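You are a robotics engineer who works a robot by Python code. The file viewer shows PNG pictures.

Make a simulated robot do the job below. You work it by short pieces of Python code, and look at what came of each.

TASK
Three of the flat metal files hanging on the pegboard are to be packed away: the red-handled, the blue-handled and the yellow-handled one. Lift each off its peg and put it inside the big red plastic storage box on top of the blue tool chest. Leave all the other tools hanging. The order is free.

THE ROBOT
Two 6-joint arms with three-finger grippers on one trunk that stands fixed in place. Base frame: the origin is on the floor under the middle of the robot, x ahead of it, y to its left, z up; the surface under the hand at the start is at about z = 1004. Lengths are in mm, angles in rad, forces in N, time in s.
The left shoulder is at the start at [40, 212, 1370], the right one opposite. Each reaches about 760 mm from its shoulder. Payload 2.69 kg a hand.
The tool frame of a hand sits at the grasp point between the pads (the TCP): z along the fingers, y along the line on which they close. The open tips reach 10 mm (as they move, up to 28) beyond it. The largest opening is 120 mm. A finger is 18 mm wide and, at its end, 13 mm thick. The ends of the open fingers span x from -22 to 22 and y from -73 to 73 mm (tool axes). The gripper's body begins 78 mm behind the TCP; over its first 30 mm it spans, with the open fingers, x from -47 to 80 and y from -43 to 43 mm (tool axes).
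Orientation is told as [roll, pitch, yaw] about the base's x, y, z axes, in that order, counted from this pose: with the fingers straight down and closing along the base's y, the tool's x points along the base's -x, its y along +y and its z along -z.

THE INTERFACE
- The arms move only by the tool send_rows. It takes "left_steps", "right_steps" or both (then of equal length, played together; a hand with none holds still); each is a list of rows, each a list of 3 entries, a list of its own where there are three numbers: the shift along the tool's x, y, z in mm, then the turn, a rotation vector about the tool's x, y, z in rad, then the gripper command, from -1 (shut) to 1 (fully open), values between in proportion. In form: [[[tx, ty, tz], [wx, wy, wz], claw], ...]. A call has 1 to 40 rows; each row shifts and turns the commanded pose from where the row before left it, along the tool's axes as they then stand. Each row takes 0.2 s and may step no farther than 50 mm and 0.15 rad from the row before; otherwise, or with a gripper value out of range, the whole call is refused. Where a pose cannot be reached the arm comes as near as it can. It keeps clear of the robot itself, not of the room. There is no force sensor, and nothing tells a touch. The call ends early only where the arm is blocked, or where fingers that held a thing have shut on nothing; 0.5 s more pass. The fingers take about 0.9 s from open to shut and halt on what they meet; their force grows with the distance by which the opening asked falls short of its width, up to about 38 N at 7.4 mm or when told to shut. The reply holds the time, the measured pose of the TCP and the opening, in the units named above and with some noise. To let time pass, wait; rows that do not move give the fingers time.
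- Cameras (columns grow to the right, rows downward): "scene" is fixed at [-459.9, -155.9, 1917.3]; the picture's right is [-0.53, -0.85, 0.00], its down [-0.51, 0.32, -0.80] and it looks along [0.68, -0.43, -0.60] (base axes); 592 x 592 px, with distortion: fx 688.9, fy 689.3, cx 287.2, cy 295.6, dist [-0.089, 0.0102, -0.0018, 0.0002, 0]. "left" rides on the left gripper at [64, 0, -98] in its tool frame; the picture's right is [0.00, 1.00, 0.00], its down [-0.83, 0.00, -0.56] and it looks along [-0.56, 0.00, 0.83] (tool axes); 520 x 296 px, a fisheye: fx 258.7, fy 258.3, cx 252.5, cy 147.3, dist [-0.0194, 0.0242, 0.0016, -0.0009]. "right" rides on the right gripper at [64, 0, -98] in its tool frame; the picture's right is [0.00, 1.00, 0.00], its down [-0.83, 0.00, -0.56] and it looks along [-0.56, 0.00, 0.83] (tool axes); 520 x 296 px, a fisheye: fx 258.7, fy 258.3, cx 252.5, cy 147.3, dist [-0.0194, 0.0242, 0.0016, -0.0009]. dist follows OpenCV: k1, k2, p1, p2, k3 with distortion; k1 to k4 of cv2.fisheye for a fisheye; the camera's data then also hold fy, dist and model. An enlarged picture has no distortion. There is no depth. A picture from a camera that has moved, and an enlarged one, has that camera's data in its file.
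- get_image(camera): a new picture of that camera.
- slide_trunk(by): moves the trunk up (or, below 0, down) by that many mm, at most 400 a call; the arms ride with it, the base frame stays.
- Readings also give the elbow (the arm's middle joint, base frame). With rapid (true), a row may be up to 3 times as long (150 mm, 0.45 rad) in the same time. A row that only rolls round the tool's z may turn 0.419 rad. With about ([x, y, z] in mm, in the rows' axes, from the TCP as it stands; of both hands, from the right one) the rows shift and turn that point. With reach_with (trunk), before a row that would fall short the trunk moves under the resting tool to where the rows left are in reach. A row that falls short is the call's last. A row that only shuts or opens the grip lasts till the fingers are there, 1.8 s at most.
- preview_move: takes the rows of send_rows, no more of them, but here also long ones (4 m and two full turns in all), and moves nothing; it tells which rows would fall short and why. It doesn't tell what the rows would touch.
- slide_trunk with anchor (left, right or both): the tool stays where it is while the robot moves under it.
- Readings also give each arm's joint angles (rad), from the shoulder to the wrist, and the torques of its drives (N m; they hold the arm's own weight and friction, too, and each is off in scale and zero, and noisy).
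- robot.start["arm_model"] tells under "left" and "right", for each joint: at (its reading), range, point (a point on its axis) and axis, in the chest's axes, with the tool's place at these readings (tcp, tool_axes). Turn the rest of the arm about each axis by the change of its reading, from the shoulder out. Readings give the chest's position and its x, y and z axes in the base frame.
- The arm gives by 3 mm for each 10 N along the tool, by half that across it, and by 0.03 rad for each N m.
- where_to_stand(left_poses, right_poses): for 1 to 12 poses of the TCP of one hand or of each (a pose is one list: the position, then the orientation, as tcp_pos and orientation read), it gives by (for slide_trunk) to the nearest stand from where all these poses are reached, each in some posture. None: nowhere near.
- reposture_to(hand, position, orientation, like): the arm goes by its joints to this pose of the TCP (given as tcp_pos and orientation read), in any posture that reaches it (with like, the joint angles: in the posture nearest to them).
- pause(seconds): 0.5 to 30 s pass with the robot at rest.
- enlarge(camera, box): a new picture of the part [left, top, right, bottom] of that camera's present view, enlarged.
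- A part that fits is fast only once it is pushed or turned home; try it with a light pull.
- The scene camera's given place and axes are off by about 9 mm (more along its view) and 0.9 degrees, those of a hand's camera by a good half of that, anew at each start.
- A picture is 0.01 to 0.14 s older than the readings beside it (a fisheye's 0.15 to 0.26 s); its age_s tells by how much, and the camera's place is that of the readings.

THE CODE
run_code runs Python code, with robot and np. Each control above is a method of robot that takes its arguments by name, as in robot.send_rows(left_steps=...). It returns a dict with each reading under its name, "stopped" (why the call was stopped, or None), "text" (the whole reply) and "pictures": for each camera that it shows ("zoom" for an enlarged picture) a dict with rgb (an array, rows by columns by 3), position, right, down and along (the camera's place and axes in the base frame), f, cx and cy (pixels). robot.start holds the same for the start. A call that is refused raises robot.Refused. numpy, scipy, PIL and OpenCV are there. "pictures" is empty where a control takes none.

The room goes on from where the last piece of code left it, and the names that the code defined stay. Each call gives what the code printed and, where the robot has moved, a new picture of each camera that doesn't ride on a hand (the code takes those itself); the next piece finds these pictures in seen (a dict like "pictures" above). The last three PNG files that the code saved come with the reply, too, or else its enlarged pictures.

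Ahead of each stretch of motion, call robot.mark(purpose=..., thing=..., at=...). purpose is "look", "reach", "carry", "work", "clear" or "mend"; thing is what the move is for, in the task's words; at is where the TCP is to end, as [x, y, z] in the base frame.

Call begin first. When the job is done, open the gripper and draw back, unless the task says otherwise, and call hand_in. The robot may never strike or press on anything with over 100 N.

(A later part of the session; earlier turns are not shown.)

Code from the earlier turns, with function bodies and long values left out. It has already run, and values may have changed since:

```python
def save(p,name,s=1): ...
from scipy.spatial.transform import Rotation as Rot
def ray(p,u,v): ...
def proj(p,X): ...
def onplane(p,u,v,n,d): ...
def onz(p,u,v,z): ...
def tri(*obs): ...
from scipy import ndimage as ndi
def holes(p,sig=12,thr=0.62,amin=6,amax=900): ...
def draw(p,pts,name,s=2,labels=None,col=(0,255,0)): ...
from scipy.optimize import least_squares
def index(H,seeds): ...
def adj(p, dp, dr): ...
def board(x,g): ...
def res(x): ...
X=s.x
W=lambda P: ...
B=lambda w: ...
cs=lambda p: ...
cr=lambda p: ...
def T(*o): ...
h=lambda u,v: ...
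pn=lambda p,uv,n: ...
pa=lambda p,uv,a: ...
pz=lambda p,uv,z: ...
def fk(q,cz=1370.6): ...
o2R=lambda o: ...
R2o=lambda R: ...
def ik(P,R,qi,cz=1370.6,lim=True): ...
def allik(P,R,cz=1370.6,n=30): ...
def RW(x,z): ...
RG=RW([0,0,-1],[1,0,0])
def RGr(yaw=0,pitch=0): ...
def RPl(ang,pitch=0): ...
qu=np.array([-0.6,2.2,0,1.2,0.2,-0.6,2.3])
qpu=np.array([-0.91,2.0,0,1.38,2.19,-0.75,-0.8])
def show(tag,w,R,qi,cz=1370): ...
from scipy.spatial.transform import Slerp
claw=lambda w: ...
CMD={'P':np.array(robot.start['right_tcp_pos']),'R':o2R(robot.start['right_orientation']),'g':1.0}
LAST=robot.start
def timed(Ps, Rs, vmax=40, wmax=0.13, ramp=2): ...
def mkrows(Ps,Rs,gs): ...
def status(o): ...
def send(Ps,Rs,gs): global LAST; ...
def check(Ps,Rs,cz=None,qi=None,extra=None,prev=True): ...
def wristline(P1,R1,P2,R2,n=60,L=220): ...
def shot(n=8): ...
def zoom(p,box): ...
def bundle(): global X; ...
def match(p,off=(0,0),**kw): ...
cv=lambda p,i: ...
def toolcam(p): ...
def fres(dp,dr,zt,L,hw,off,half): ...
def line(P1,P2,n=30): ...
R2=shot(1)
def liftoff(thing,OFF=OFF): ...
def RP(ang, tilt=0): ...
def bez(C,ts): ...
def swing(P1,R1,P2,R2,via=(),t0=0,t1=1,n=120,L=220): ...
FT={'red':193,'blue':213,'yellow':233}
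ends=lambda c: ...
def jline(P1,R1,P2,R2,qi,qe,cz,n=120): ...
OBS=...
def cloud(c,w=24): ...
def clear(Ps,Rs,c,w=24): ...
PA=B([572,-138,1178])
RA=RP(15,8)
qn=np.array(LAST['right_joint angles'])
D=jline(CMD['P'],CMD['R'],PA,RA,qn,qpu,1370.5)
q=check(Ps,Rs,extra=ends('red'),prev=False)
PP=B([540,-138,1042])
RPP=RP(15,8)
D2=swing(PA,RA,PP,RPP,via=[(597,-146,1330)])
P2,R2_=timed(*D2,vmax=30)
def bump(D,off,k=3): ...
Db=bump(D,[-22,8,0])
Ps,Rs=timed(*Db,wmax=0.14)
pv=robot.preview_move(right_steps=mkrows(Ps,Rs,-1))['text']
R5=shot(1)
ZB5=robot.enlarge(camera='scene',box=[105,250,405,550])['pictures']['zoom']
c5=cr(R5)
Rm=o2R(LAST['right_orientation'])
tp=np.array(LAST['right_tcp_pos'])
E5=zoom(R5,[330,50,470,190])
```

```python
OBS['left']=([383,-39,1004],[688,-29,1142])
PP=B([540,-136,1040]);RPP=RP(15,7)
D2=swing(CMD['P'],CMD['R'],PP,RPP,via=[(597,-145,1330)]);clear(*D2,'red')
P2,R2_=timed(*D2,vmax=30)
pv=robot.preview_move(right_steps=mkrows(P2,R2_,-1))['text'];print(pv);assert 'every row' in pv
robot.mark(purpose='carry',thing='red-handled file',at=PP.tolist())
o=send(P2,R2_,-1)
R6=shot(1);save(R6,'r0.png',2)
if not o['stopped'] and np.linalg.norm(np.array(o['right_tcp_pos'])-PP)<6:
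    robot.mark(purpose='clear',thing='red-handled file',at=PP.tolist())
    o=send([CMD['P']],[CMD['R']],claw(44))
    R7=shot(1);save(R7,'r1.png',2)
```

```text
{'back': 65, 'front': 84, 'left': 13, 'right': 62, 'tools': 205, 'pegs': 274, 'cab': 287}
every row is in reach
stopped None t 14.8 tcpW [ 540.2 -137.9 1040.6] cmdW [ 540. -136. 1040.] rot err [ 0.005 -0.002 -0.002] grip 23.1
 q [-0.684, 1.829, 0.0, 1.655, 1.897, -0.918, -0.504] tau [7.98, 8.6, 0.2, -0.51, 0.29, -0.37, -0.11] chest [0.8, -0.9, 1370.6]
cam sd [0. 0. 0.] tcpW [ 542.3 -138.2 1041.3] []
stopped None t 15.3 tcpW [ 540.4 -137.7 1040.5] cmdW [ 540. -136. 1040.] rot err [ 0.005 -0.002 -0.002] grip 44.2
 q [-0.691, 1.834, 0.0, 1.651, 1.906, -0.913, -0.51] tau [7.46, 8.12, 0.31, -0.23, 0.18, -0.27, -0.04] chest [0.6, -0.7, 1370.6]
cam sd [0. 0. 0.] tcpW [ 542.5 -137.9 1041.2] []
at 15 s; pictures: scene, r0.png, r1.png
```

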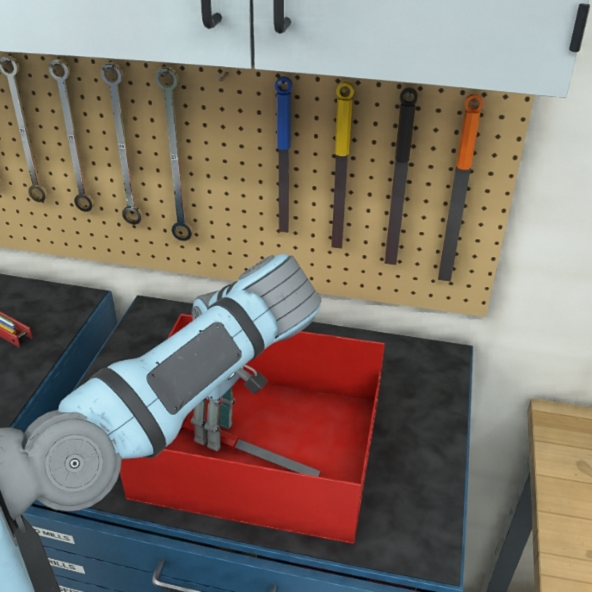

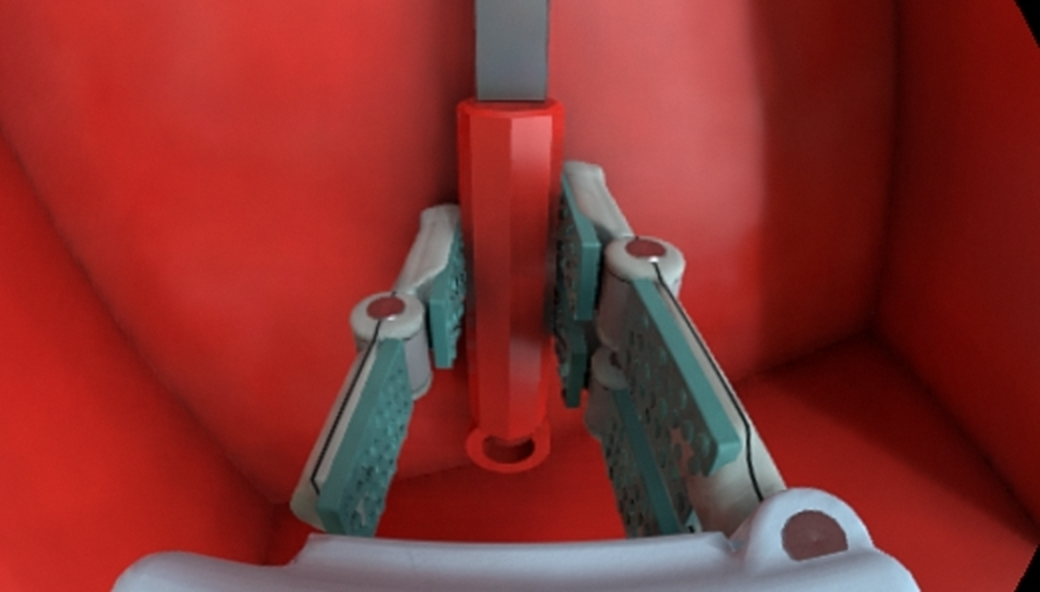

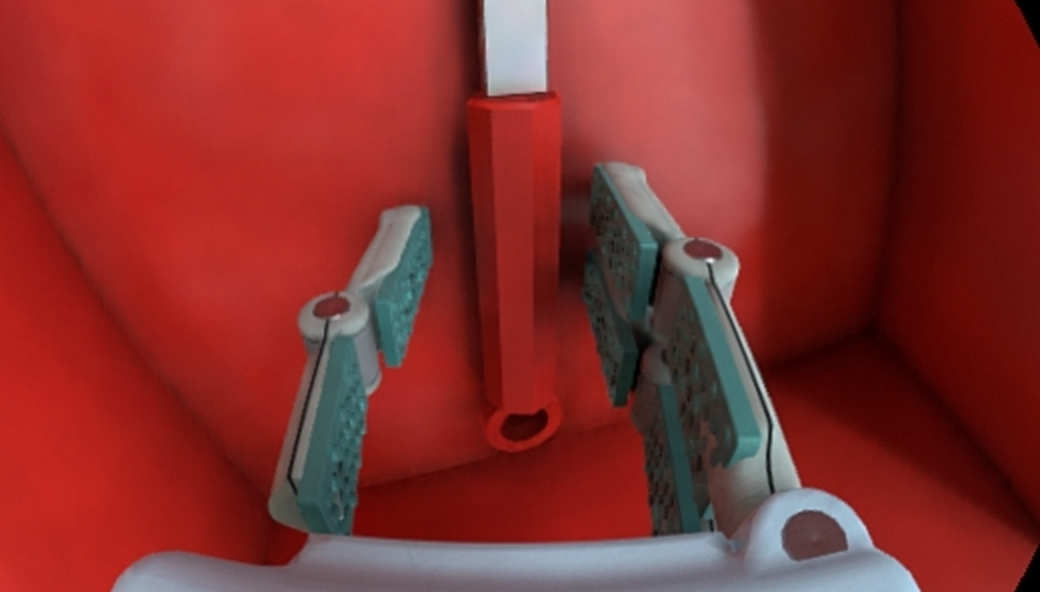

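```python
for cz in (1270,1250,1235,1220):
  print('cz',cz)
  for a in (-175,-277):
    q=qu
    for nn,zz in ((800,1436),(820,1436),(840,1436),(855.5,1436),(853,1443),(825,1448),(805,1451)): q=show('g',[nn,a,zz],RG,q if q[1]>1.65 else qu,cz)
  show('p',[586,-138,1038],RP(15,4),qpu,cz);show('p',[632,-138,1038],RP(15,-4),qpu,cz)
```

```text
cz 1270
g [800, -175, 1436] e0 [ 0.1   1.98  1.45  0.58 -0.69  1.33] elb [ 380. -301. 1389.]
g [820, -175, 1436] e0 [-0.04  2.06  1.32  0.6  -0.57  1.43] elb [ 386. -281. 1406.]
g [840, -175, 1436] e0 [-0.19  2.12  1.18  0.62 -0.46  1.52] elb [ 395. -259. 1416.]
g [855.5, -175, 1436] e0 [-0.3   2.17  1.06  0.67 -0.37  1.56] elb [ 404. -240. 1419.]
g [853, -175, 1443] e0 [-0.29  2.17  1.06  0.71 -0.37  1.52] elb [ 402. -240. 1421.]
g [825, -175, 1448] e0 [-0.09  2.11  1.25  0.67 -0.52  1.42] elb [ 386. -271. 1417.]
g [805, -175, 1451] e0 [ 0.04  2.05  1.38  0.65 -0.63  1.34] elb [ 378. -290. 1407.]
g [800, -277, 1436] e5 [ 0.77  1.57  1.25  0.77 -0.8   0.37] elb [ 400. -315. 1289.]
g [820, -277, 1436] e0 [ 0.36  1.79  1.15  0.91 -0.52  0.64] elb [ 384. -322. 1339.]
g [840, -277, 1436] e0 [ 0.06  1.92  0.98  1.08 -0.33  0.73] elb [ 389. -301. 1372.]
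g [855.5, -277, 1436] e0 [-0.15  2.    0.83  1.38 -0.2   0.6 ] elb [ 400. -278. 1386.]
g [853, -277, 1443] e0 [-0.14  2.01  0.83  1.43 -0.21  0.55] elb [ 398. -278. 1389.]
g [825, -277, 1448] e0 [ 0.21  1.89  1.07  1.03 -0.43  0.67] elb [ 382. -313. 1365.]
g [805, -277, 1451] e0 [ 0.49  1.76  1.21  0.9  -0.63  0.56] elb [ 381. -326. 1333.]
p [586, -138, 1038] e0 [-0.41  1.89  1.54  1.96 -1.21 -0.58] elb [ 420. -275. 1342.]
p [632, -138, 1038] e0 [-0.57  2.01  1.44  2.02 -1.02 -0.63] elb [ 430. -245. 1361.]
cz 1250
g [800, -175, 1436] e0 [ 0.07  2.05  1.39  0.67 -0.64  1.32] elb [ 375. -293. 1388.]
g [820, -175, 1436] e0 [-0.07  2.11  1.27  0.7  -0.53  1.39] elb [ 383. -273. 1400.]
g [840, -175, 1436] e0 [-0.2   2.17  1.12  0.76 -0.42  1.43] elb [ 393. -250. 1406.]
g [855.5, -175, 1436] e0 [-0.32  2.21  0.99  0.84 -0.33  1.42] elb [ 403. -231. 1407.]
g [853, -175, 1443] e0 [-0.31  2.22  0.98  0.89 -0.33  1.37] elb [ 401. -231. 1410.]
g [825, -175, 1448] e0 [-0.11  2.16  1.19  0.78 -0.48  1.35] elb [ 384. -262. 1409.]
g [805, -175, 1451] e0 [ 0.01  2.12  1.32  0.75 -0.58  1.31] elb [ 374. -281. 1403.]
g [800, -277, 1436] e0 [ 0.52  1.76  1.23  0.89 -0.66  0.55] elb [ 380. -328. 1311.]
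g [820, -277, 1436] e0 [ 0.23  1.9   1.08  1.04 -0.46  0.65] elb [ 379. -315. 1348.]
g [840, -277, 1436] e0 [-0.01  1.99  0.91  1.3  -0.3   0.6 ] elb [ 389. -290. 1369.]
g [855.5, -277, 1436] e0 [-0.21  2.05  0.74  1.78 -0.2   0.28] elb [ 402. -266. 1377.]
g [853, -277, 1443] e0 [-0.21  2.06  0.73  1.81 -0.22  0.25] elb [ 401. -265. 1381.]
g [825, -277, 1448] e0 [ 0.12  1.97  1.    1.2  -0.39  0.62] elb [ 380. -303. 1367.]
g [805, -277, 1451] e0 [ 0.34  1.89  1.14  1.03 -0.54  0.61] elb [ 373. -322. 1346.]
p [586, -138, 1038] e0 [-0.34  1.88  1.54  1.96 -1.28 -0.57] elb [ 416. -279. 1326.]
p [632, -138, 1038] e0 [-0.5   2.01  1.44  2.01 -1.09 -0.63] elb [ 426. -249. 1347.]
cz 1235
g [800, -175, 1436] e0 [ 0.05  2.1   1.35  0.74 -0.61  1.29] elb [ 372. -286. 1385.]
g [820, -175, 1436] e0 [-0.08  2.16  1.22  0.79 -0.5   1.33] elb [ 381. -266. 1394.]
g [840, -175, 1436] e0 [-0.22  2.2   1.07  0.87 -0.39  1.34] elb [ 392. -243. 1398.]
g [855.5, -175, 1436] e0 [-0.34  2.24  0.93  1.01 -0.3   1.28] elb [ 403. -224. 1397.]
g [853, -175, 1443] e0 [-0.33  2.25  0.92  1.07 -0.31  1.23] elb [ 401. -223. 1400.]
g [825, -175, 1448] e0 [-0.13  2.2   1.14  0.89 -0.45  1.28] elb [ 382. -254. 1402.]
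g [805, -175, 1451] e0 [-0.01  2.16  1.27  0.84 -0.55  1.26] elb [ 372. -273. 1398.]
g [800, -277, 1436] e0 [ 0.4   1.86  1.18  1.   -0.59  0.6 ] elb [ 372. -325. 1324.]
g [820, -277, 1436] e0 [ 0.16  1.96  1.03  1.17 -0.42  0.62] elb [ 377. -307. 1350.]
g [840, -277, 1436] e0 [-0.07  2.04  0.84  1.5  -0.28  0.46] elb [ 390. -281. 1366.]
g [855.5, -277, 1436] e0 [-0.27  2.1   0.65  2.1  -0.22  0.02] elb [ 405. -254. 1369.]
g [853, -277, 1443] e0 [-0.27  2.11  0.64  2.12 -0.24 -0.01] elb [ 404. -253. 1372.]
g [825, -277, 1448] e0 [ 0.06  2.03  0.93  1.36 -0.36  0.53] elb [ 379. -294. 1366.]
g [805, -277, 1451] e0 [ 0.26  1.96  1.09  1.14 -0.5   0.59] elb [ 369. -315. 1350.]
p [586, -138, 1038] e0 [-0.29  1.89  1.54  1.96 -1.33 -0.57] elb [ 413. -281. 1315.]
p [632, -138, 1038] e0 [-0.46  2.02  1.43  2.01 -1.14 -0.63] elb [ 423. -252. 1337.]
cz 1220
g [800, -175, 1436] e0 [ 0.02  2.15  1.3   0.82 -0.58  1.26] elb [ 369. -278. 1381.]
g [820, -175, 1436] e0 [-0.1   2.2   1.16  0.89 -0.47  1.27] elb [ 379. -258. 1388.]
g [840, -175, 1436] e0 [-0.24  2.24  1.01  1.02 -0.37  1.23] elb [ 391. -235. 1390.]
g [855.5, -175, 1436] e0 [-0.36  2.27  0.86  1.22 -0.29  1.1 ] elb [ 403. -215. 1387.]
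g [853, -175, 1443] e0 [-0.35  2.28  0.85  1.28 -0.29  1.04] elb [ 401. -214. 1390.]
g [825, -175, 1448] e0 [-0.15  2.24  1.08  1.01 -0.43  1.19] elb [ 381. -246. 1395.]
g [805, -175, 1451] e0 [-0.03  2.21  1.21  0.93 -0.52  1.21] elb [ 369. -265. 1393.]
g [800, -277, 1436] e0 [ 0.31  1.94  1.12  1.1  -0.54  0.6 ] elb [ 368. -319. 1330.]
g [820, -277, 1436] e0 [ 0.1   2.02  0.97  1.31 -0.39  0.54] elb [ 376. -298. 1349.]
g [840, -277, 1436] e0 [-0.13  2.09  0.77  1.75 -0.28  0.27] elb [ 391. -270. 1360.]
g [855.5, -277, 1436] e0 [-0.35  2.14  0.53  2.42 -0.27 -0.23] elb [ 410. -240. 1359.]
g [853, -277, 1443] e0 [-0.35  2.15  0.52  2.44 -0.29 -0.25] elb [ 410. -238. 1361.]
g [825, -277, 1448] e0 [-0.    2.08  0.86  1.55 -0.35  0.4 ] elb [ 380. -283. 1362.]
g [805, -277, 1451] e0 [ 0.19  2.03  1.02  1.28 -0.47  0.54] elb [ 367. -306. 1352.]
p [586, -138, 1038] e0 [-0.26  1.91  1.53  1.98 -1.37 -0.58] elb [ 411. -281. 1306.]
p [632, -138, 1038] e0 [-0.42  2.03  1.43  2.02 -1.18 -0.64] elb [ 420. -253. 1327.]
at 15 s; pictures: none, as the robot has not moved
```

```python
PU=B([590,-138,1190]);RU=RP(15,4)
D=swing(CMD['P'],CMD['R'],PU,RU,via=[(585,-145,1320)]);clear(*D,None,50)
Ps,Rs=timed(*D,vmax=40);check(Ps,Rs,prev=False)
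pv=robot.preview_move(right_steps=mkrows(Ps,Rs,claw(44)))['text'];print(pv);assert 'every row' in pv
robot.mark(purpose='clear',thing='red-handled file',at=PU.tolist())
o=send(Ps,Rs,claw(44))
assert not o['stopped']
GB=B([855.5,-174.5,1436])
robot.mark(purpose='reach',thing='blue-handled file',at=GB.tolist())
o=robot.slide_trunk(by=-120,anchor='right');LAST=o;status(o);print(o['text'])
R8=shot(1);save(R8,'r.png',2)
```

```text
{'back': 54, 'front': 94, 'left': 43, 'right': 161, 'tools': 196, 'pegs': 256, 'cab': 277}
[ 545. -137. 1052.] e0 [-0.65  1.84  1.65  1.91 -0.95 -0.51] wr [ 570. -143. 1271.] el [ 427. -273. 1415.]
[ 554. -138. 1077.] e0 [-0.52  1.79  1.64  1.86 -1.09 -0.5 ] wr [ 577. -144. 1296.] el [ 421. -284. 1413.]
[ 567. -138. 1114.] e0 [-0.38  1.78  1.61  1.86 -1.23 -0.51] wr [ 587. -144. 1334.] el [ 416. -290. 1418.]
[ 579. -138. 1152.] e0 [-0.31  1.84  1.57  1.91 -1.31 -0.55] wr [ 596. -143. 1372.] el [ 414. -286. 1437.]
[ 586. -138. 1177.] e0 [-0.29  1.9   1.53  1.97 -1.34 -0.58] wr [ 602. -142. 1397.] el [ 413. -280. 1453.]
[ 590. -138. 1190.] e0 [-0.29  1.93  1.5   2.01 -1.35 -0.6 ] wr [ 605. -142. 1410.] el [ 412. -276. 1462.]
every row is in reach
stopped None t 17.1 tcpW [ 589.7 -141.4 1190. ] cmdW [ 590. -138. 1190.] rot err [-0.001  0.006  0.   ] grip 44.2
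 q [-0.286, 1.927, 0.0, 1.494, 2.004, -1.356, -0.613] tau [7.4, 11.27, 0.0, -0.86, 0.22, -0.17, -0.03] chest [0.7, -0.6, 1370.5]
stopped None t 19.4 tcpW [ 590.  -140.9 1190.3] cmdW [ 590. -138. 1190.] rot err [0.003 0.004 0.001] grip 44.2
 q [-0.182, 2.152, 0.0, 1.318, 2.225, -1.58, -0.737] tau [6.89, 11.01, 0.09, -1.98, 0.16, -0.24, -0.07] chest [0.7, -0.3, 1249.9]
time: 19.4
left_tcp_pos: [522.6, 387.0, 1174.9]
left_orientation: [0.0, -0.001, -0.002]
left_grip_width: 119.9
left_joint angles: [1.843, 0.337, 0.0, 0.047, -0.093, -1.874, -0.353]
left_joint torques: [14.46, -1.83, 0.11, 4.49, -0.12, 0.08, -0.26]
left_elbow: [299.5, 308.1, 1350.1]
right_tcp_pos: [317.6, -516.8, 1190.3]
right_orientation: [0.067, 0.004, 0.523]
right_grip_width: 44.2
right_joint angles: [-0.182, 2.152, 0.0, 1.318, 2.225, -1.58, -0.737]
right_joint torques: [6.89, 11.01, 0.09, -1.98, 0.16, -0.24, -0.07]
right_elbow: [97.6, -457.9, 1403.0]
trunk travel left (down, up): [-377.0, 120.0]
chest position: [0.7, -0.3, 1249.9]
chest axes: [[1.0, 0.0, -0.0003], [0.0, 1.0, 0.0001], [0.0003, -0.0001, 1.0]]
cam sd [0. 0. 0.] tcpW [ 590.6 -140.8 1191.8] []
at 19 s; pictures: scene, r.png
```

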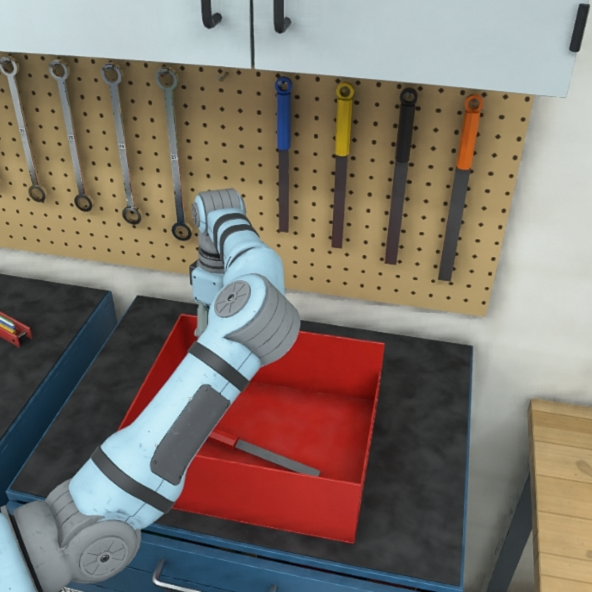

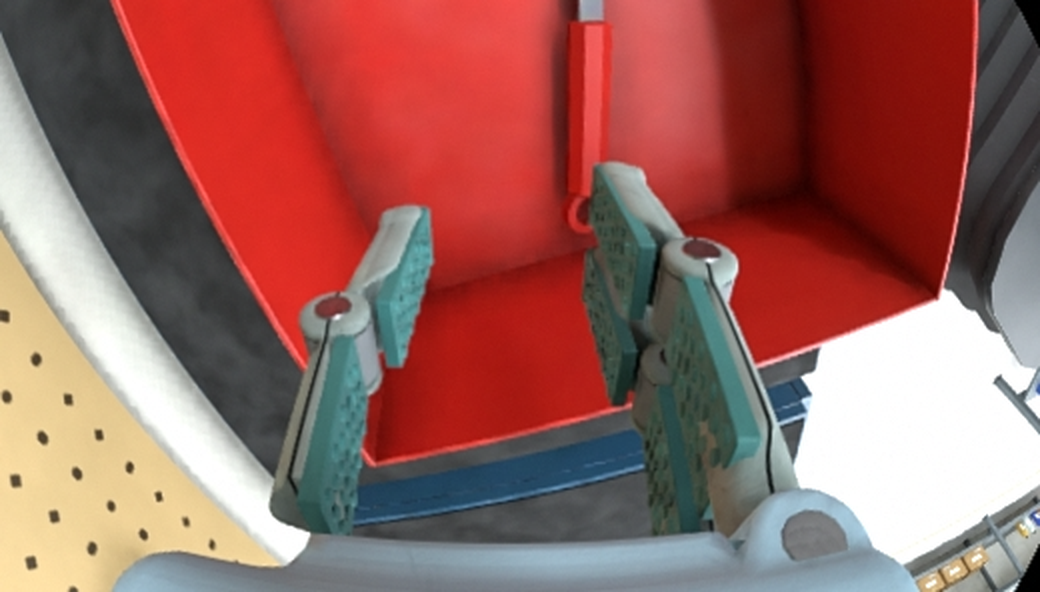

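```python
print('red in box',pz(cr(R8),h(590,24),1020),pz(cr(R8),h(585,196),1020))
PRE=B([812,-174.5,1436])
D=swing(CMD['P'],CMD['R'],PRE,RG,via=[(570,-175,1432)]);clear(*D,None,44)
Ps,Rs=timed(*D,wmax=0.14);check(Ps,Rs,prev=False)
pv=robot.preview_move(right_steps=mkrows(Ps,Rs,claw(44)))['text'];print(pv);assert 'every row' in pv
o=send(Ps,Rs,claw(44))
def locate(p,e=None,name=None):
    # TCP place relative to the board, from the hole grid
    obs=[(p,*match(p,sig=10,amin=4))]
    def f(x): return np.concatenate([(proj(adj(cr(q),x[:3],x[3:]),board(X,g))-hh).ravel() for q,hh,g in obs])
    s=least_squares(f,np.zeros(6),x_scale='jac',loss='soft_l1',f_scale=0.5);c=adj(cr(p),s.x[:3],s.x[3:])
    tc=cr(toolcam(p));M=lambda q:np.stack([q['right'],q['down'],q['along']],1)
    R=M(c)@M(tc).T;P=c['position']-R@tc['position']
    print(name,'visual tcp',W(P).round(1),'rot',Rot.from_matrix(RG.T@R).as_rotvec().round(3),'rms',np.sqrt(np.mean(s.fun**2)).round(2));return c,P
R9=shot(1);save(R9,'r.png',2)
locate(R2,name='red grasp');c9,P9=locate(R9,name='now')
```

```text
red in box [ 523.7 -177.7 1020. ] [ 547.   -80.3 1020. ]
{'back': 38, 'front': 157, 'left': 51, 'right': 203, 'tools': 14, 'pegs': 42, 'cab': 102}
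[ 595. -134. 1191.] e0 [-0.17  2.15  1.33  2.23 -1.54 -0.7 ] wr [ 603. -143. 1411.] el [ 391. -256. 1404.]
[ 606. -128. 1193.] e0 [-0.15  2.14  1.34  2.21 -1.48 -0.65] wr [ 600. -146. 1413.] el [ 389. -261. 1402.]
[ 624. -119. 1199.] e0 [-0.11  2.12  1.36  2.18 -1.39 -0.57] wr [ 597. -150. 1416.] el [ 387. -267. 1400.]
[ 643. -111. 1208.] e0 [-0.08  2.11  1.37  2.14 -1.3  -0.49] wr [ 593. -154. 1418.] el [ 385. -272. 1398.]
[ 662. -106. 1219.] e0 [-0.05  2.1   1.38  2.1  -1.2  -0.41] wr [ 590. -157. 1421.] el [ 383. -277. 1396.]
[ 681. -102. 1232.] e0 [-0.02  2.09  1.39  2.04 -1.11 -0.33] wr [ 588. -160. 1423.] el [ 381. -280. 1394.]
[ 701. -100. 1248.] e0 [-0.    2.08  1.39  1.98 -1.02 -0.23] wr [ 586. -163. 1425.] el [ 380. -283. 1392.]
[ 719. -100. 1265.] e0 [ 0.01  2.07  1.4   1.91 -0.93 -0.13] wr [ 584. -166. 1427.] el [ 379. -286. 1391.]
[ 737. -103. 1284.] e0 [ 0.03  2.07  1.4   1.82 -0.85 -0.02] wr [ 584. -168. 1429.] el [ 378. -287. 1390.]
[ 753. -107. 1305.] e0 [ 0.03  2.06  1.39  1.72 -0.77  0.11] wr [ 583. -170. 1430.] el [ 378. -288. 1389.]
[ 768. -114. 1326.] e0 [ 0.04  2.06  1.39  1.6  -0.7   0.26] wr [ 583. -171. 1432.] el [ 378. -288. 1390.]
[ 781. -123. 1348.] e0 [ 0.04  2.07  1.38  1.45 -0.63  0.43] wr [ 584. -172. 1433.] el [ 377. -288. 1390.]
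[ 792. -133. 1371.] e0 [ 0.03  2.07  1.37  1.28 -0.59  0.64] wr [ 585. -173. 1434.] el [ 378. -287. 1391.]
[ 801. -146. 1393.] e0 [ 0.02  2.08  1.35  1.09 -0.56  0.87] wr [ 587. -174. 1435.] el [ 378. -286. 1392.]
[ 808. -159. 1415.] e0 [ 0.01  2.08  1.34  0.88 -0.55  1.12] wr [ 589. -174. 1435.] el [ 379. -283. 1394.]
[ 811. -169. 1429.] e0 [-0.01  2.09  1.33  0.75 -0.57  1.28] wr [ 591. -174. 1436.] el [ 379. -282. 1395.]
[ 812. -175. 1436.] e0 [-0.01  2.09  1.32  0.69 -0.58  1.36] wr [ 592. -174. 1436.] el [ 380. -281. 1396.]
every row is in reach
stopped None t 23.2 tcpW [ 811.5 -177.1 1435.5] cmdW [ 812.  -174.5 1436. ] rot err [-0.005  0.002  0.001] grip 44.2
 q [0.002, 2.082, 0.0, 1.318, 0.698, -0.571, 1.335] tau [6.86, 12.0, -0.04, -1.72, -0.8, 0.13, 0.0] chest [0.5, -0.5, 1250.4]
cam sd [0. 0. 0.] tcpW [ 811.1 -176.2 1436.9] []
56 56 mean off mm [ 0.9 -0.4]
red grasp visual tcp [ 856.9  -73.8 1437.1] rot [ 0.002 -0.002 -0.009] rms 0.31
81 80 mean off mm [-5.   3.9]
now visual tcp [ 810.7 -173.3 1434.3] rot [-0.01   0.013 -0.01 ] rms 0.27
at 23 s; pictures: scene, r.png
```

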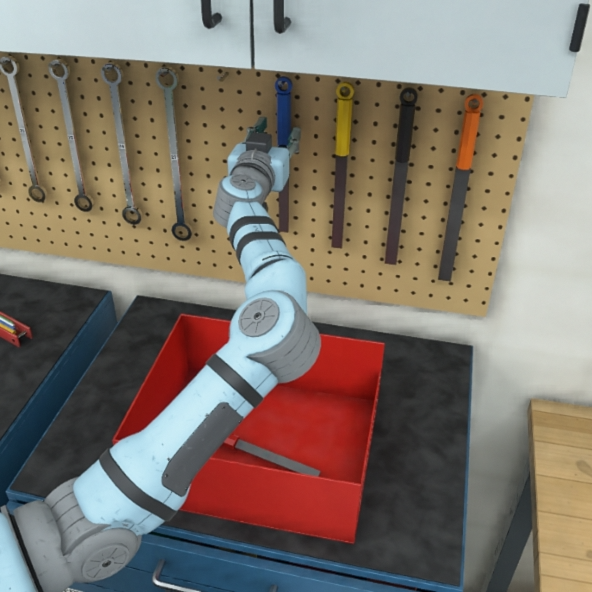

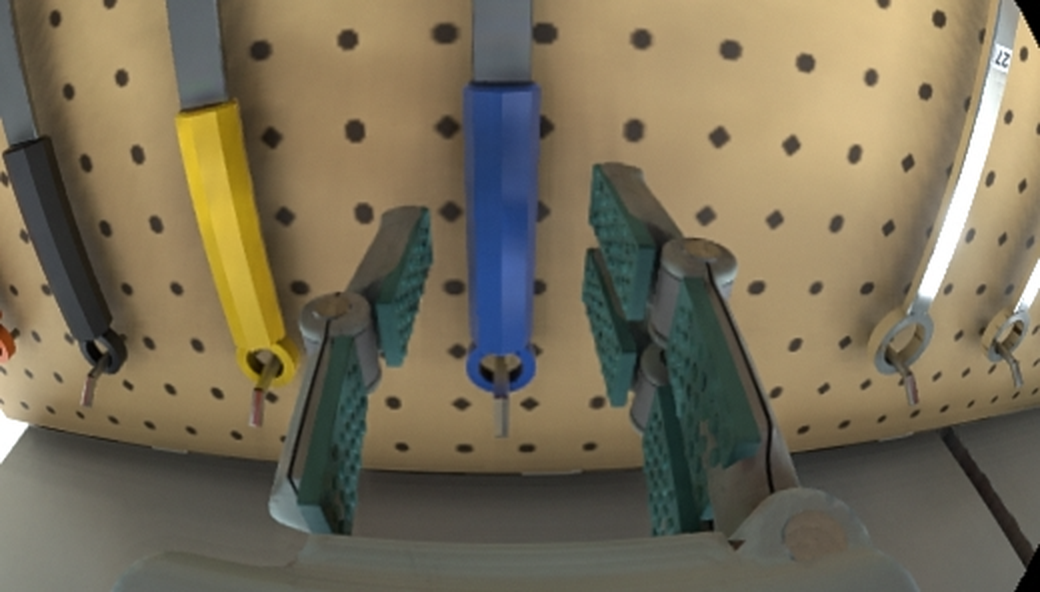

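```python
def go_in(G,thing,target,vmax=14,R=None):
    robot.mark(purpose='reach',thing=thing,at=G.tolist())
    Ps,Rs=timed(line(CMD['P'],G),[CMD['R']]*30,vmax=vmax)
    pv=robot.preview_move(right_steps=mkrows(Ps,Rs,CMD['g']))['text'];print(pv);assert 'every row' in pv
    o=send(Ps,Rs,CMD['g']);assert not o['stopped']
    p=shot(1);save(p,'r0.png',2);c,P=locate(p,name='at grasp')
    d=W(P)-target;print('off',d)
    if abs(d[0])<2.5 and abs(d[1])<2.5:
        send([CMD['P']],[CMD['R']],-1);p=shot(1);save(p,'r1.png',2);locate(p,name='shut')
go_in(CMD['P']+B([44.5,-2.6,2]),'blue-handled file',np.array([856.3,-175.7,1437]))
```

```text
every row is in reach
stopped None t 24.8 tcpW [ 856.3 -178.  1437.8] cmdW [ 856.5 -177.1 1438. ] rot err [ 0.005  0.003 -0.001] grip 44.2
 q [-0.321, 2.204, 0.0, 0.972, 0.871, -0.319, 1.389] tau [8.79, 12.55, 0.27, -3.52, -0.36, 0.2, -0.02] chest [0.3, -0.0, 1250.4]
cam sd [0. 0. 0.] tcpW [ 856.3 -179.5 1437.8] []
64 63 mean off mm [-0.1 -0.3]
at grasp visual tcp [ 855.7 -179.  1437.5] rot [ 0.004  0.    -0.004] rms 0.25
off [-0.586 -3.291  0.549]
at 25 s; pictures: scene, r0.png
```

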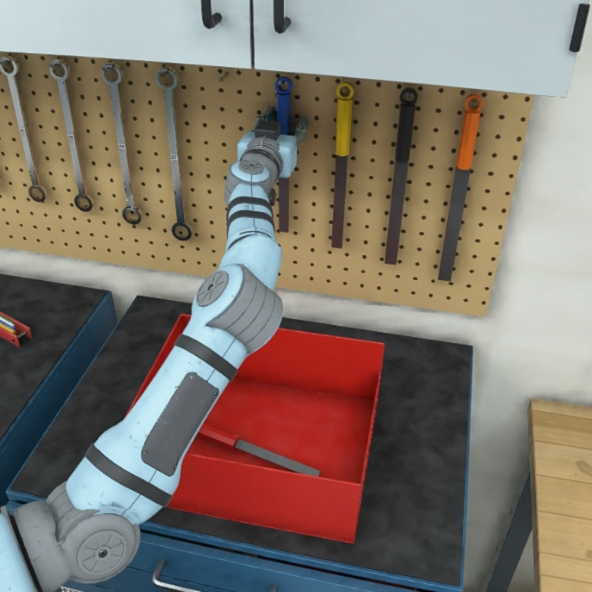

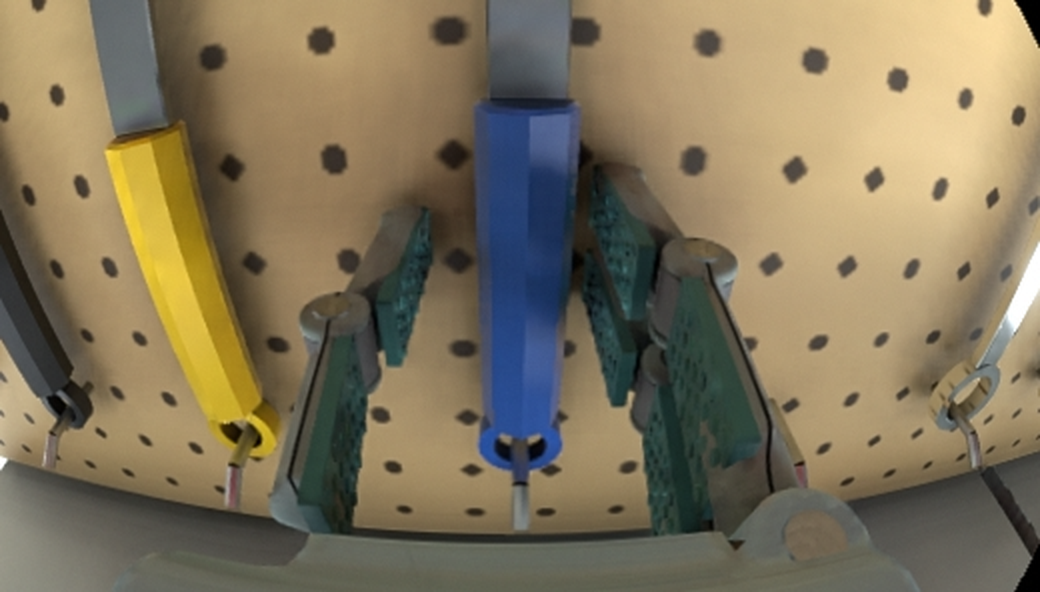

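```python
G=CMD['P']+B([0,3.3,0])
robot.mark(purpose='reach',thing='blue-handled file',at=G.tolist())
o=send([G,G],[RG,RG],[claw(36),-1])
p=shot(1);save(zoom(p,[105,0,401,296]),'e.png',2);locate(p,name='shut')
```

```text
stopped None t 25.6 tcpW [ 856.4 -175.8 1437.3] cmdW [ 856.5 -173.8 1438. ] rot err [-0.001  0.001 -0.001] grip 23.9
 q [-0.33, 2.211, 0.0, 0.972, 0.864, -0.321, 1.405] tau [9.42, 12.04, 0.2, -3.88, -0.5, 0.08, -0.09] chest [0.3, -0.1, 1250.4]
cam sd [0. 0. 0.] tcpW [ 855.8 -176.8 1437.5] []
60 60 mean off mm [-0.8 -0.4]
shut visual tcp [ 856.2 -175.5 1438.1] rot [ 0.004 -0.001 -0.005] rms 0.22
at 26 s; pictures: scene, e.png
```

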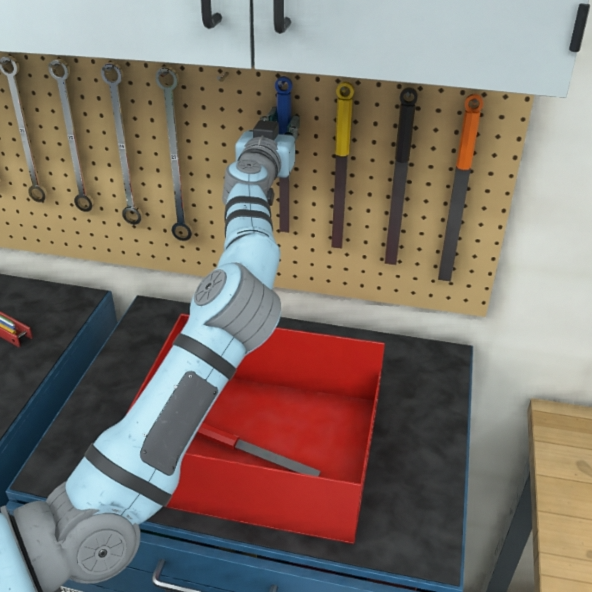

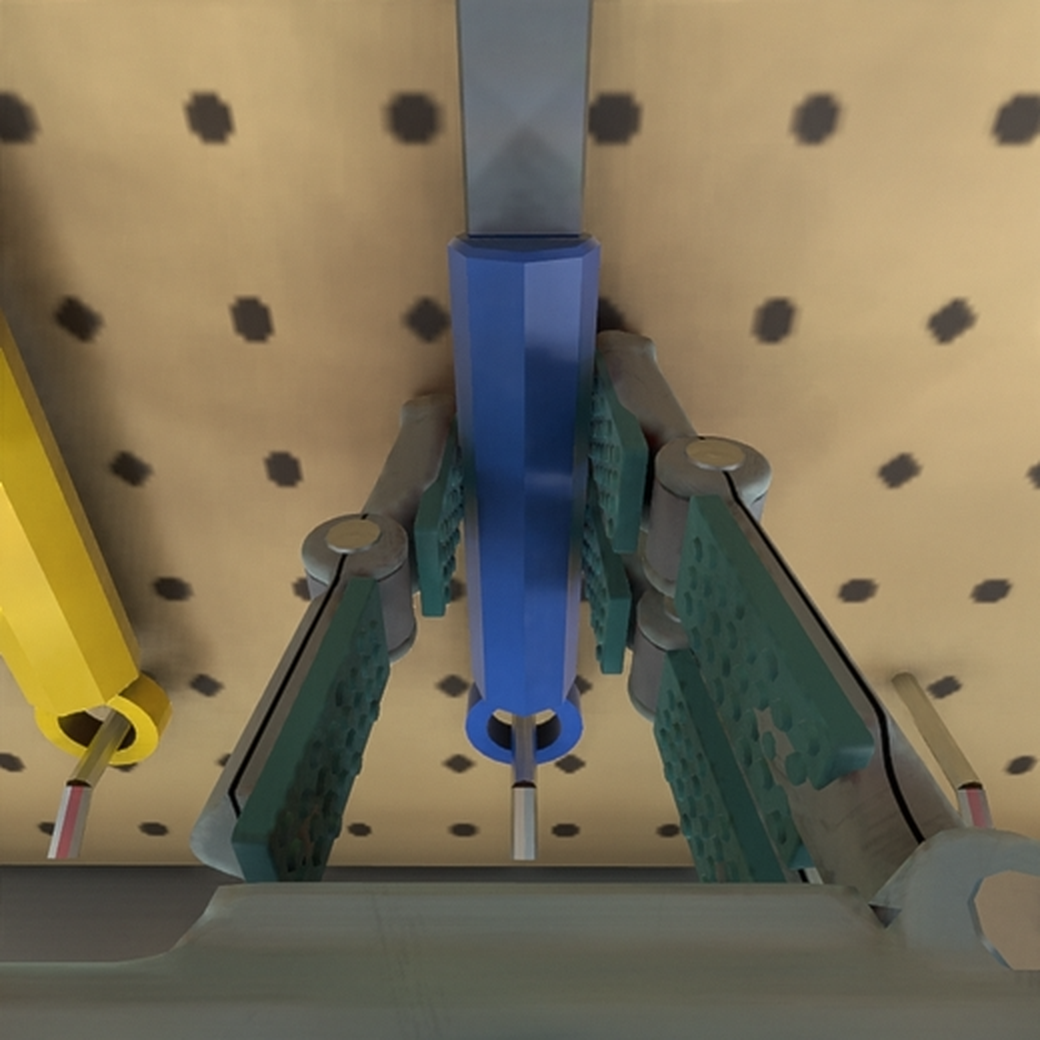

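```python
def liftoff(thing,OFF=OFF,da=0,dz=0):
    P=CMD['P'].copy();Ps=[P+B([dn,da*min(1,-dn/15),z_+dz*min(1,-dn/15)]) for dn,z_ in OFF]
    pv=robot.preview_move(right_steps=mkrows(Ps,[CMD['R']]*len(Ps),-1))['text'];print(pv);assert 'every row' in pv
    robot.mark(purpose='carry',thing=thing,at=Ps[-1].tolist())
    return send(Ps,[CMD['R']]*len(Ps),-1)
o=liftoff('blue-handled file',da=-1.3,dz=0.6)
p=shot(1);save(p,'r.png',2);locate(p,name='off')
def smooth(D,sig):
    Ps=np.array(D[0]);rr=Rot.from_matrix(np.array(D[1]))
    c=np.r_[0,np.cumsum(np.maximum(np.maximum(np.linalg.norm(np.diff(Ps,axis=0),axis=1)/35,(rr[:-1].inv()*rr[1:]).magnitude()/0.14),1e-7))]
    u=np.linspace(0,c[-1],300);P=np.stack([np.interp(u,c,Ps[:,k]) for k in range(3)],1)
    ref=rr[len(rr)//3];V=(ref.inv()*Slerp(c,rr)(u)).as_rotvec();Y=np.c_[P,V]
    Yp=np.pad(Y,((100,100),(0,0)),mode='reflect',reflect_type='odd');Y=ndi.gaussian_filter1d(Yp,sig*300/c[-1],axis=0)[100:-100]
    return list(Y[:,:3]),list((ref*Rot.from_rotvec(Y[:,3:])).as_matrix())
def carry(c,PA,RA,PP,RPP,off):
    cz=LAST['chest position'][2]
    D1=bump(jline(CMD['P'],CMD['R'],PA,RA,np.array(LAST['right_joint angles']),qpu,cz),off)
    D2=swing(PA,RA,PP,RPP)
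    D=smooth((D1[0]+D2[0][1:],D1[1]+D2[1][1:]),0.9);clear(*D,c)
    vm=np.array([np.interp(p[2],[1040,1100,1200],[18,32,40]) for p in D[0]])
    Ps,Rs=timed(*D,vmax=vm,wmax=0.14);check(Ps,Rs,extra=ends(c));return Ps,Rs
FT['blue']=215
PP=B([585,-142,1037]);Ps,Rs=carry('blue',B([595,-142,1205]),RP(15,3),PP,RP(15,4),[-22,0,0])
```

```text
every row is in reach
stopped None t 27.6 tcpW [ 806.1 -177.8 1453.3] cmdW [ 806.5 -175.1 1453.1] rot err [ 0.001  0.003 -0.   ] grip 23.9
 q [0.007, 2.122, 0.0, 1.299, 0.77, -0.571, 1.293] tau [7.84, 12.47, -0.02, -2.21, -0.95, 0.38, -0.1] chest [0.8, -0.6, 1250.4]
cam sd [0. 0. 0.] tcpW [ 806.5 -176.9 1453.8] []
71 71 mean off mm [0.5 0.2]
off visual tcp [ 807.5 -176.4 1453.8] rot [ 0.004 -0.001 -0.004] rms 0.22
{'back': 21, 'front': 124, 'left': 20, 'right': 36, 'tools': 20, 'pegs': 19, 'cab': 64}
[ 803. -178. 1446.] e0 [ 0.03  2.12  1.33  0.8  -0.62  1.24] wr [ 582. -175. 1453.] el [ 373. -282. 1403.] [ 808. -184. 1230.] [ 817. -176. 1528.]
[ 795. -185. 1431.] e0 [ 0.06  2.1   1.37  0.86 -0.71  1.12] wr [ 576. -174. 1452.] el [ 371. -288. 1400.] [ 786. -202. 1216.] [ 816. -179. 1512.]
[ 786. -193. 1408.] e0 [ 0.09  2.09  1.41  0.93 -0.82  0.97] wr [ 571. -171. 1450.] el [ 370. -292. 1397.] [ 754. -225. 1197.] [ 815. -181. 1486.]
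[ 778. -198. 1385.] e0 [ 0.1   2.08  1.43  1.02 -0.91  0.85] wr [ 569. -169. 1448.] el [ 369. -293. 1396.] [ 723. -246. 1182.] [ 815. -182. 1458.]
[ 771. -202. 1362.] e0 [ 0.09  2.08  1.43  1.11 -0.98  0.72] wr [ 570. -167. 1446.] el [ 370. -291. 1397.] [ 693. -264. 1171.] [ 816. -181. 1430.]
[ 763. -204. 1340.] e0 [ 0.06  2.09  1.42  1.2  -1.04  0.6 ] wr [ 573. -165. 1445.] el [ 372. -288. 1398.] [ 665. -279. 1164.] [ 815. -178. 1401.]
[ 755. -204. 1320.] e0 [ 0.04  2.1   1.4   1.3  -1.09  0.48] wr [ 577. -163. 1443.] el [ 373. -284. 1400.] [ 639. -292. 1160.] [ 813. -173. 1372.]
[ 745. -202. 1300.] e0 [ 0.01  2.12  1.38  1.4  -1.13  0.35] wr [ 581. -161. 1441.] el [ 375. -280. 1403.] [ 616. -303. 1160.] [ 807. -167. 1343.]
[ 734. -200. 1282.] e0 [-0.02  2.13  1.36  1.5  -1.17  0.23] wr [ 585. -160. 1440.] el [ 377. -276. 1405.] [ 595. -313. 1163.] [ 799. -159. 1317.]
[ 722. -195. 1266.] e0 [-0.05  2.14  1.34  1.6  -1.21  0.1 ] wr [ 589. -158. 1438.] el [ 379. -271. 1406.] [ 578. -322. 1167.] [ 787. -150. 1292.]
[ 708. -190. 1252.] e0 [-0.08  2.15  1.32  1.7  -1.26 -0.02] wr [ 593. -156. 1437.] el [ 381. -267. 1408.] [ 564. -329. 1173.] [ 773. -139. 1269.]
[ 694. -184. 1240.] e0 [-0.1   2.16  1.31  1.79 -1.31 -0.14] wr [ 596. -155. 1435.] el [ 383. -263. 1409.] [ 553. -336. 1179.] [ 755. -128. 1248.]
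[ 678. -178. 1229.] e0 [-0.12  2.16  1.3   1.88 -1.35 -0.25] wr [ 598. -153. 1433.] el [ 384. -260. 1410.] [ 545. -341. 1185.] [ 735. -117. 1231.]
[ 661. -171. 1221.] e0 [-0.14  2.17  1.29  1.96 -1.4  -0.37] wr [ 601. -151. 1432.] el [ 386. -257. 1410.] [ 540. -346. 1189.] [ 713. -105. 1217.]
[ 644. -163. 1214.] e0 [-0.15  2.17  1.28  2.04 -1.45 -0.48] wr [ 602. -150. 1430.] el [ 387. -255. 1411.] [ 537. -349. 1193.] [ 689.  -93. 1206.]
[ 627. -156. 1209.] e0 [-0.17  2.18  1.28  2.12 -1.5  -0.58] wr [ 604. -148. 1428.] el [ 388. -253. 1411.] [ 536. -351. 1194.] [ 663.  -81. 1198.]
[ 609. -148. 1202.] e0 [-0.18  2.17  1.29  2.18 -1.55 -0.68] wr [ 605. -147. 1422.] el [ 390. -253. 1409.] [ 537. -351. 1190.] [ 637.  -70. 1190.]
[ 595. -143. 1173.] e0 [-0.17  2.11  1.36  2.17 -1.54 -0.7 ] wr [ 605. -145. 1393.] el [ 395. -262. 1394.] [ 537. -350. 1161.] [ 616.  -63. 1161.]
[ 591. -142. 1139.] e0 [-0.17  2.03  1.43  2.09 -1.49 -0.65] wr [ 604. -145. 1359.] el [ 400. -273. 1373.] [ 535. -350. 1127.] [ 612.  -62. 1127.]
[ 589. -142. 1106.] e0 [-0.19  1.95  1.49  2.02 -1.45 -0.61] wr [ 602. -146. 1326.] el [ 405. -280. 1353.] [ 533. -349. 1094.] [ 610.  -62. 1094.]
[ 587. -142. 1078.] e0 [-0.22  1.9   1.52  1.97 -1.41 -0.58] wr [ 601. -146. 1298.] el [ 409. -284. 1337.] [ 531. -349. 1066.] [ 608.  -62. 1066.]
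[ 586. -142. 1055.] e0 [-0.26  1.87  1.54  1.93 -1.36 -0.57] wr [ 601. -146. 1275.] el [ 412. -286. 1326.] [ 530. -349. 1043.] [ 607.  -62. 1043.]
[ 585. -142. 1043.] e0 [-0.29  1.85  1.54  1.92 -1.33 -0.57] wr [ 600. -146. 1263.] el [ 413. -286. 1321.] [ 529. -349. 1031.] [ 606.  -62. 1031.]
[ 585. -142. 1037.] e0 [-0.3   1.85  1.54  1.92 -1.31 -0.57] wr [ 600. -146. 1257.] el [ 414. -285. 1319.] [ 529. -349. 1025.] [ 606.  -62. 1025.]
every row is in reach
at 28 s; pictures: scene, r.png
```

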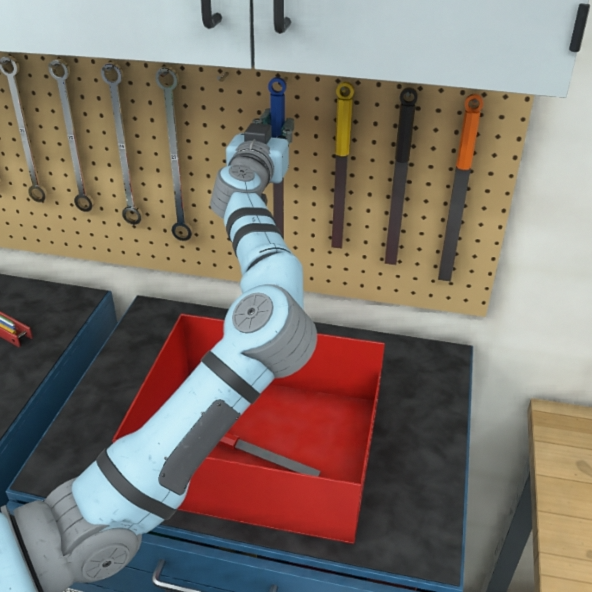

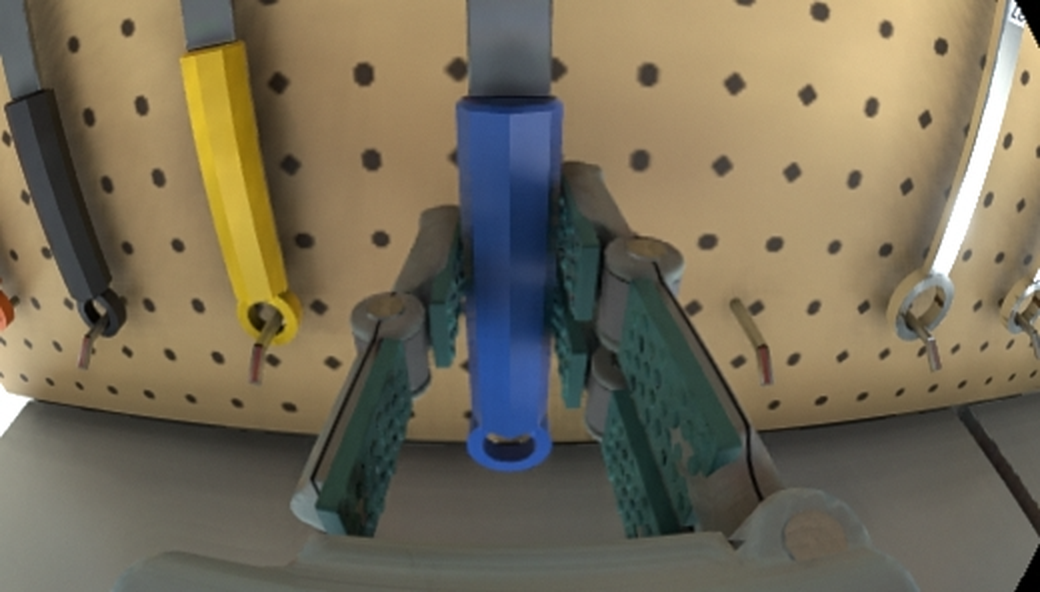

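```python
import io,contextlib
PP=B([582,-141,1037.5])
with contextlib.redirect_stdout(io.StringIO()) as f_: Ps,Rs=carry('blue',B([595,-142,1210]),RP(15,3),PP,RP(15,4),[-22,0,12])
L_=f_.getvalue().splitlines();print(L_[0],L_[-2],L_[-1],sep='\n');assert 'every row' in L_[-1]
def place(thing,Ps,Rs,w=42):
    robot.mark(purpose='carry',thing=thing,at=Ps[-1].tolist())
    o=send(Ps,Rs,-1);save(shot(1),'r0.png',2)
    if not o['stopped'] and np.linalg.norm(np.array(o['right_tcp_pos'])-Ps[-1])<7:
        robot.mark(purpose='clear',thing=thing,at=Ps[-1].tolist())
        send([CMD['P']],[CMD['R']],claw(w));save(shot(1),'r1.png',2)
place('blue-handled file',Ps,Rs)
```

```text
{'back': 33, 'front': 121, 'left': 19, 'right': 37, 'tools': 20, 'pegs': 19, 'cab': 64}
[ 582. -141. 1037.] e0 [-0.28  1.83  1.56  1.9  -1.33 -0.55] wr [ 597. -145. 1257.] el [ 413. -288. 1316.] [ 526. -348. 1026.] [ 603.  -61. 1026.]
every row is in reach
stopped None t 32.8 tcpW [ 581.5 -145.5 1036.7] cmdW [ 582.  -141.  1037.5] rot err [-0.002  0.001 -0.001] grip 23.0
 q [-0.258, 1.812, 0.0, 1.56, 1.874, -1.353, -0.55] tau [7.63, 11.18, 0.27, -0.82, 0.11, -0.32, -0.1] chest [0.6, -0.6, 1250.4]
cam sd [0. 0. 0.] tcpW [ 582.7 -144.2 1036.6] []
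stopped None t 33.3 tcpW [ 581.2 -144.2 1036.6] cmdW [ 582.  -141.  1037.5] rot err [-0.001  0.001 -0.001] grip 42.4
 q [-0.262, 1.815, 0.0, 1.557, 1.878, -1.353, -0.553] tau [6.62, 11.45, 0.23, -0.37, 0.15, -0.2, -0.06] chest [0.5, -0.2, 1250.4]
cam sd [0. 0. 0.] tcpW [ 581.9 -143.9 1038. ] []
at 33 s; pictures: scene, r0.png, r1.png
```

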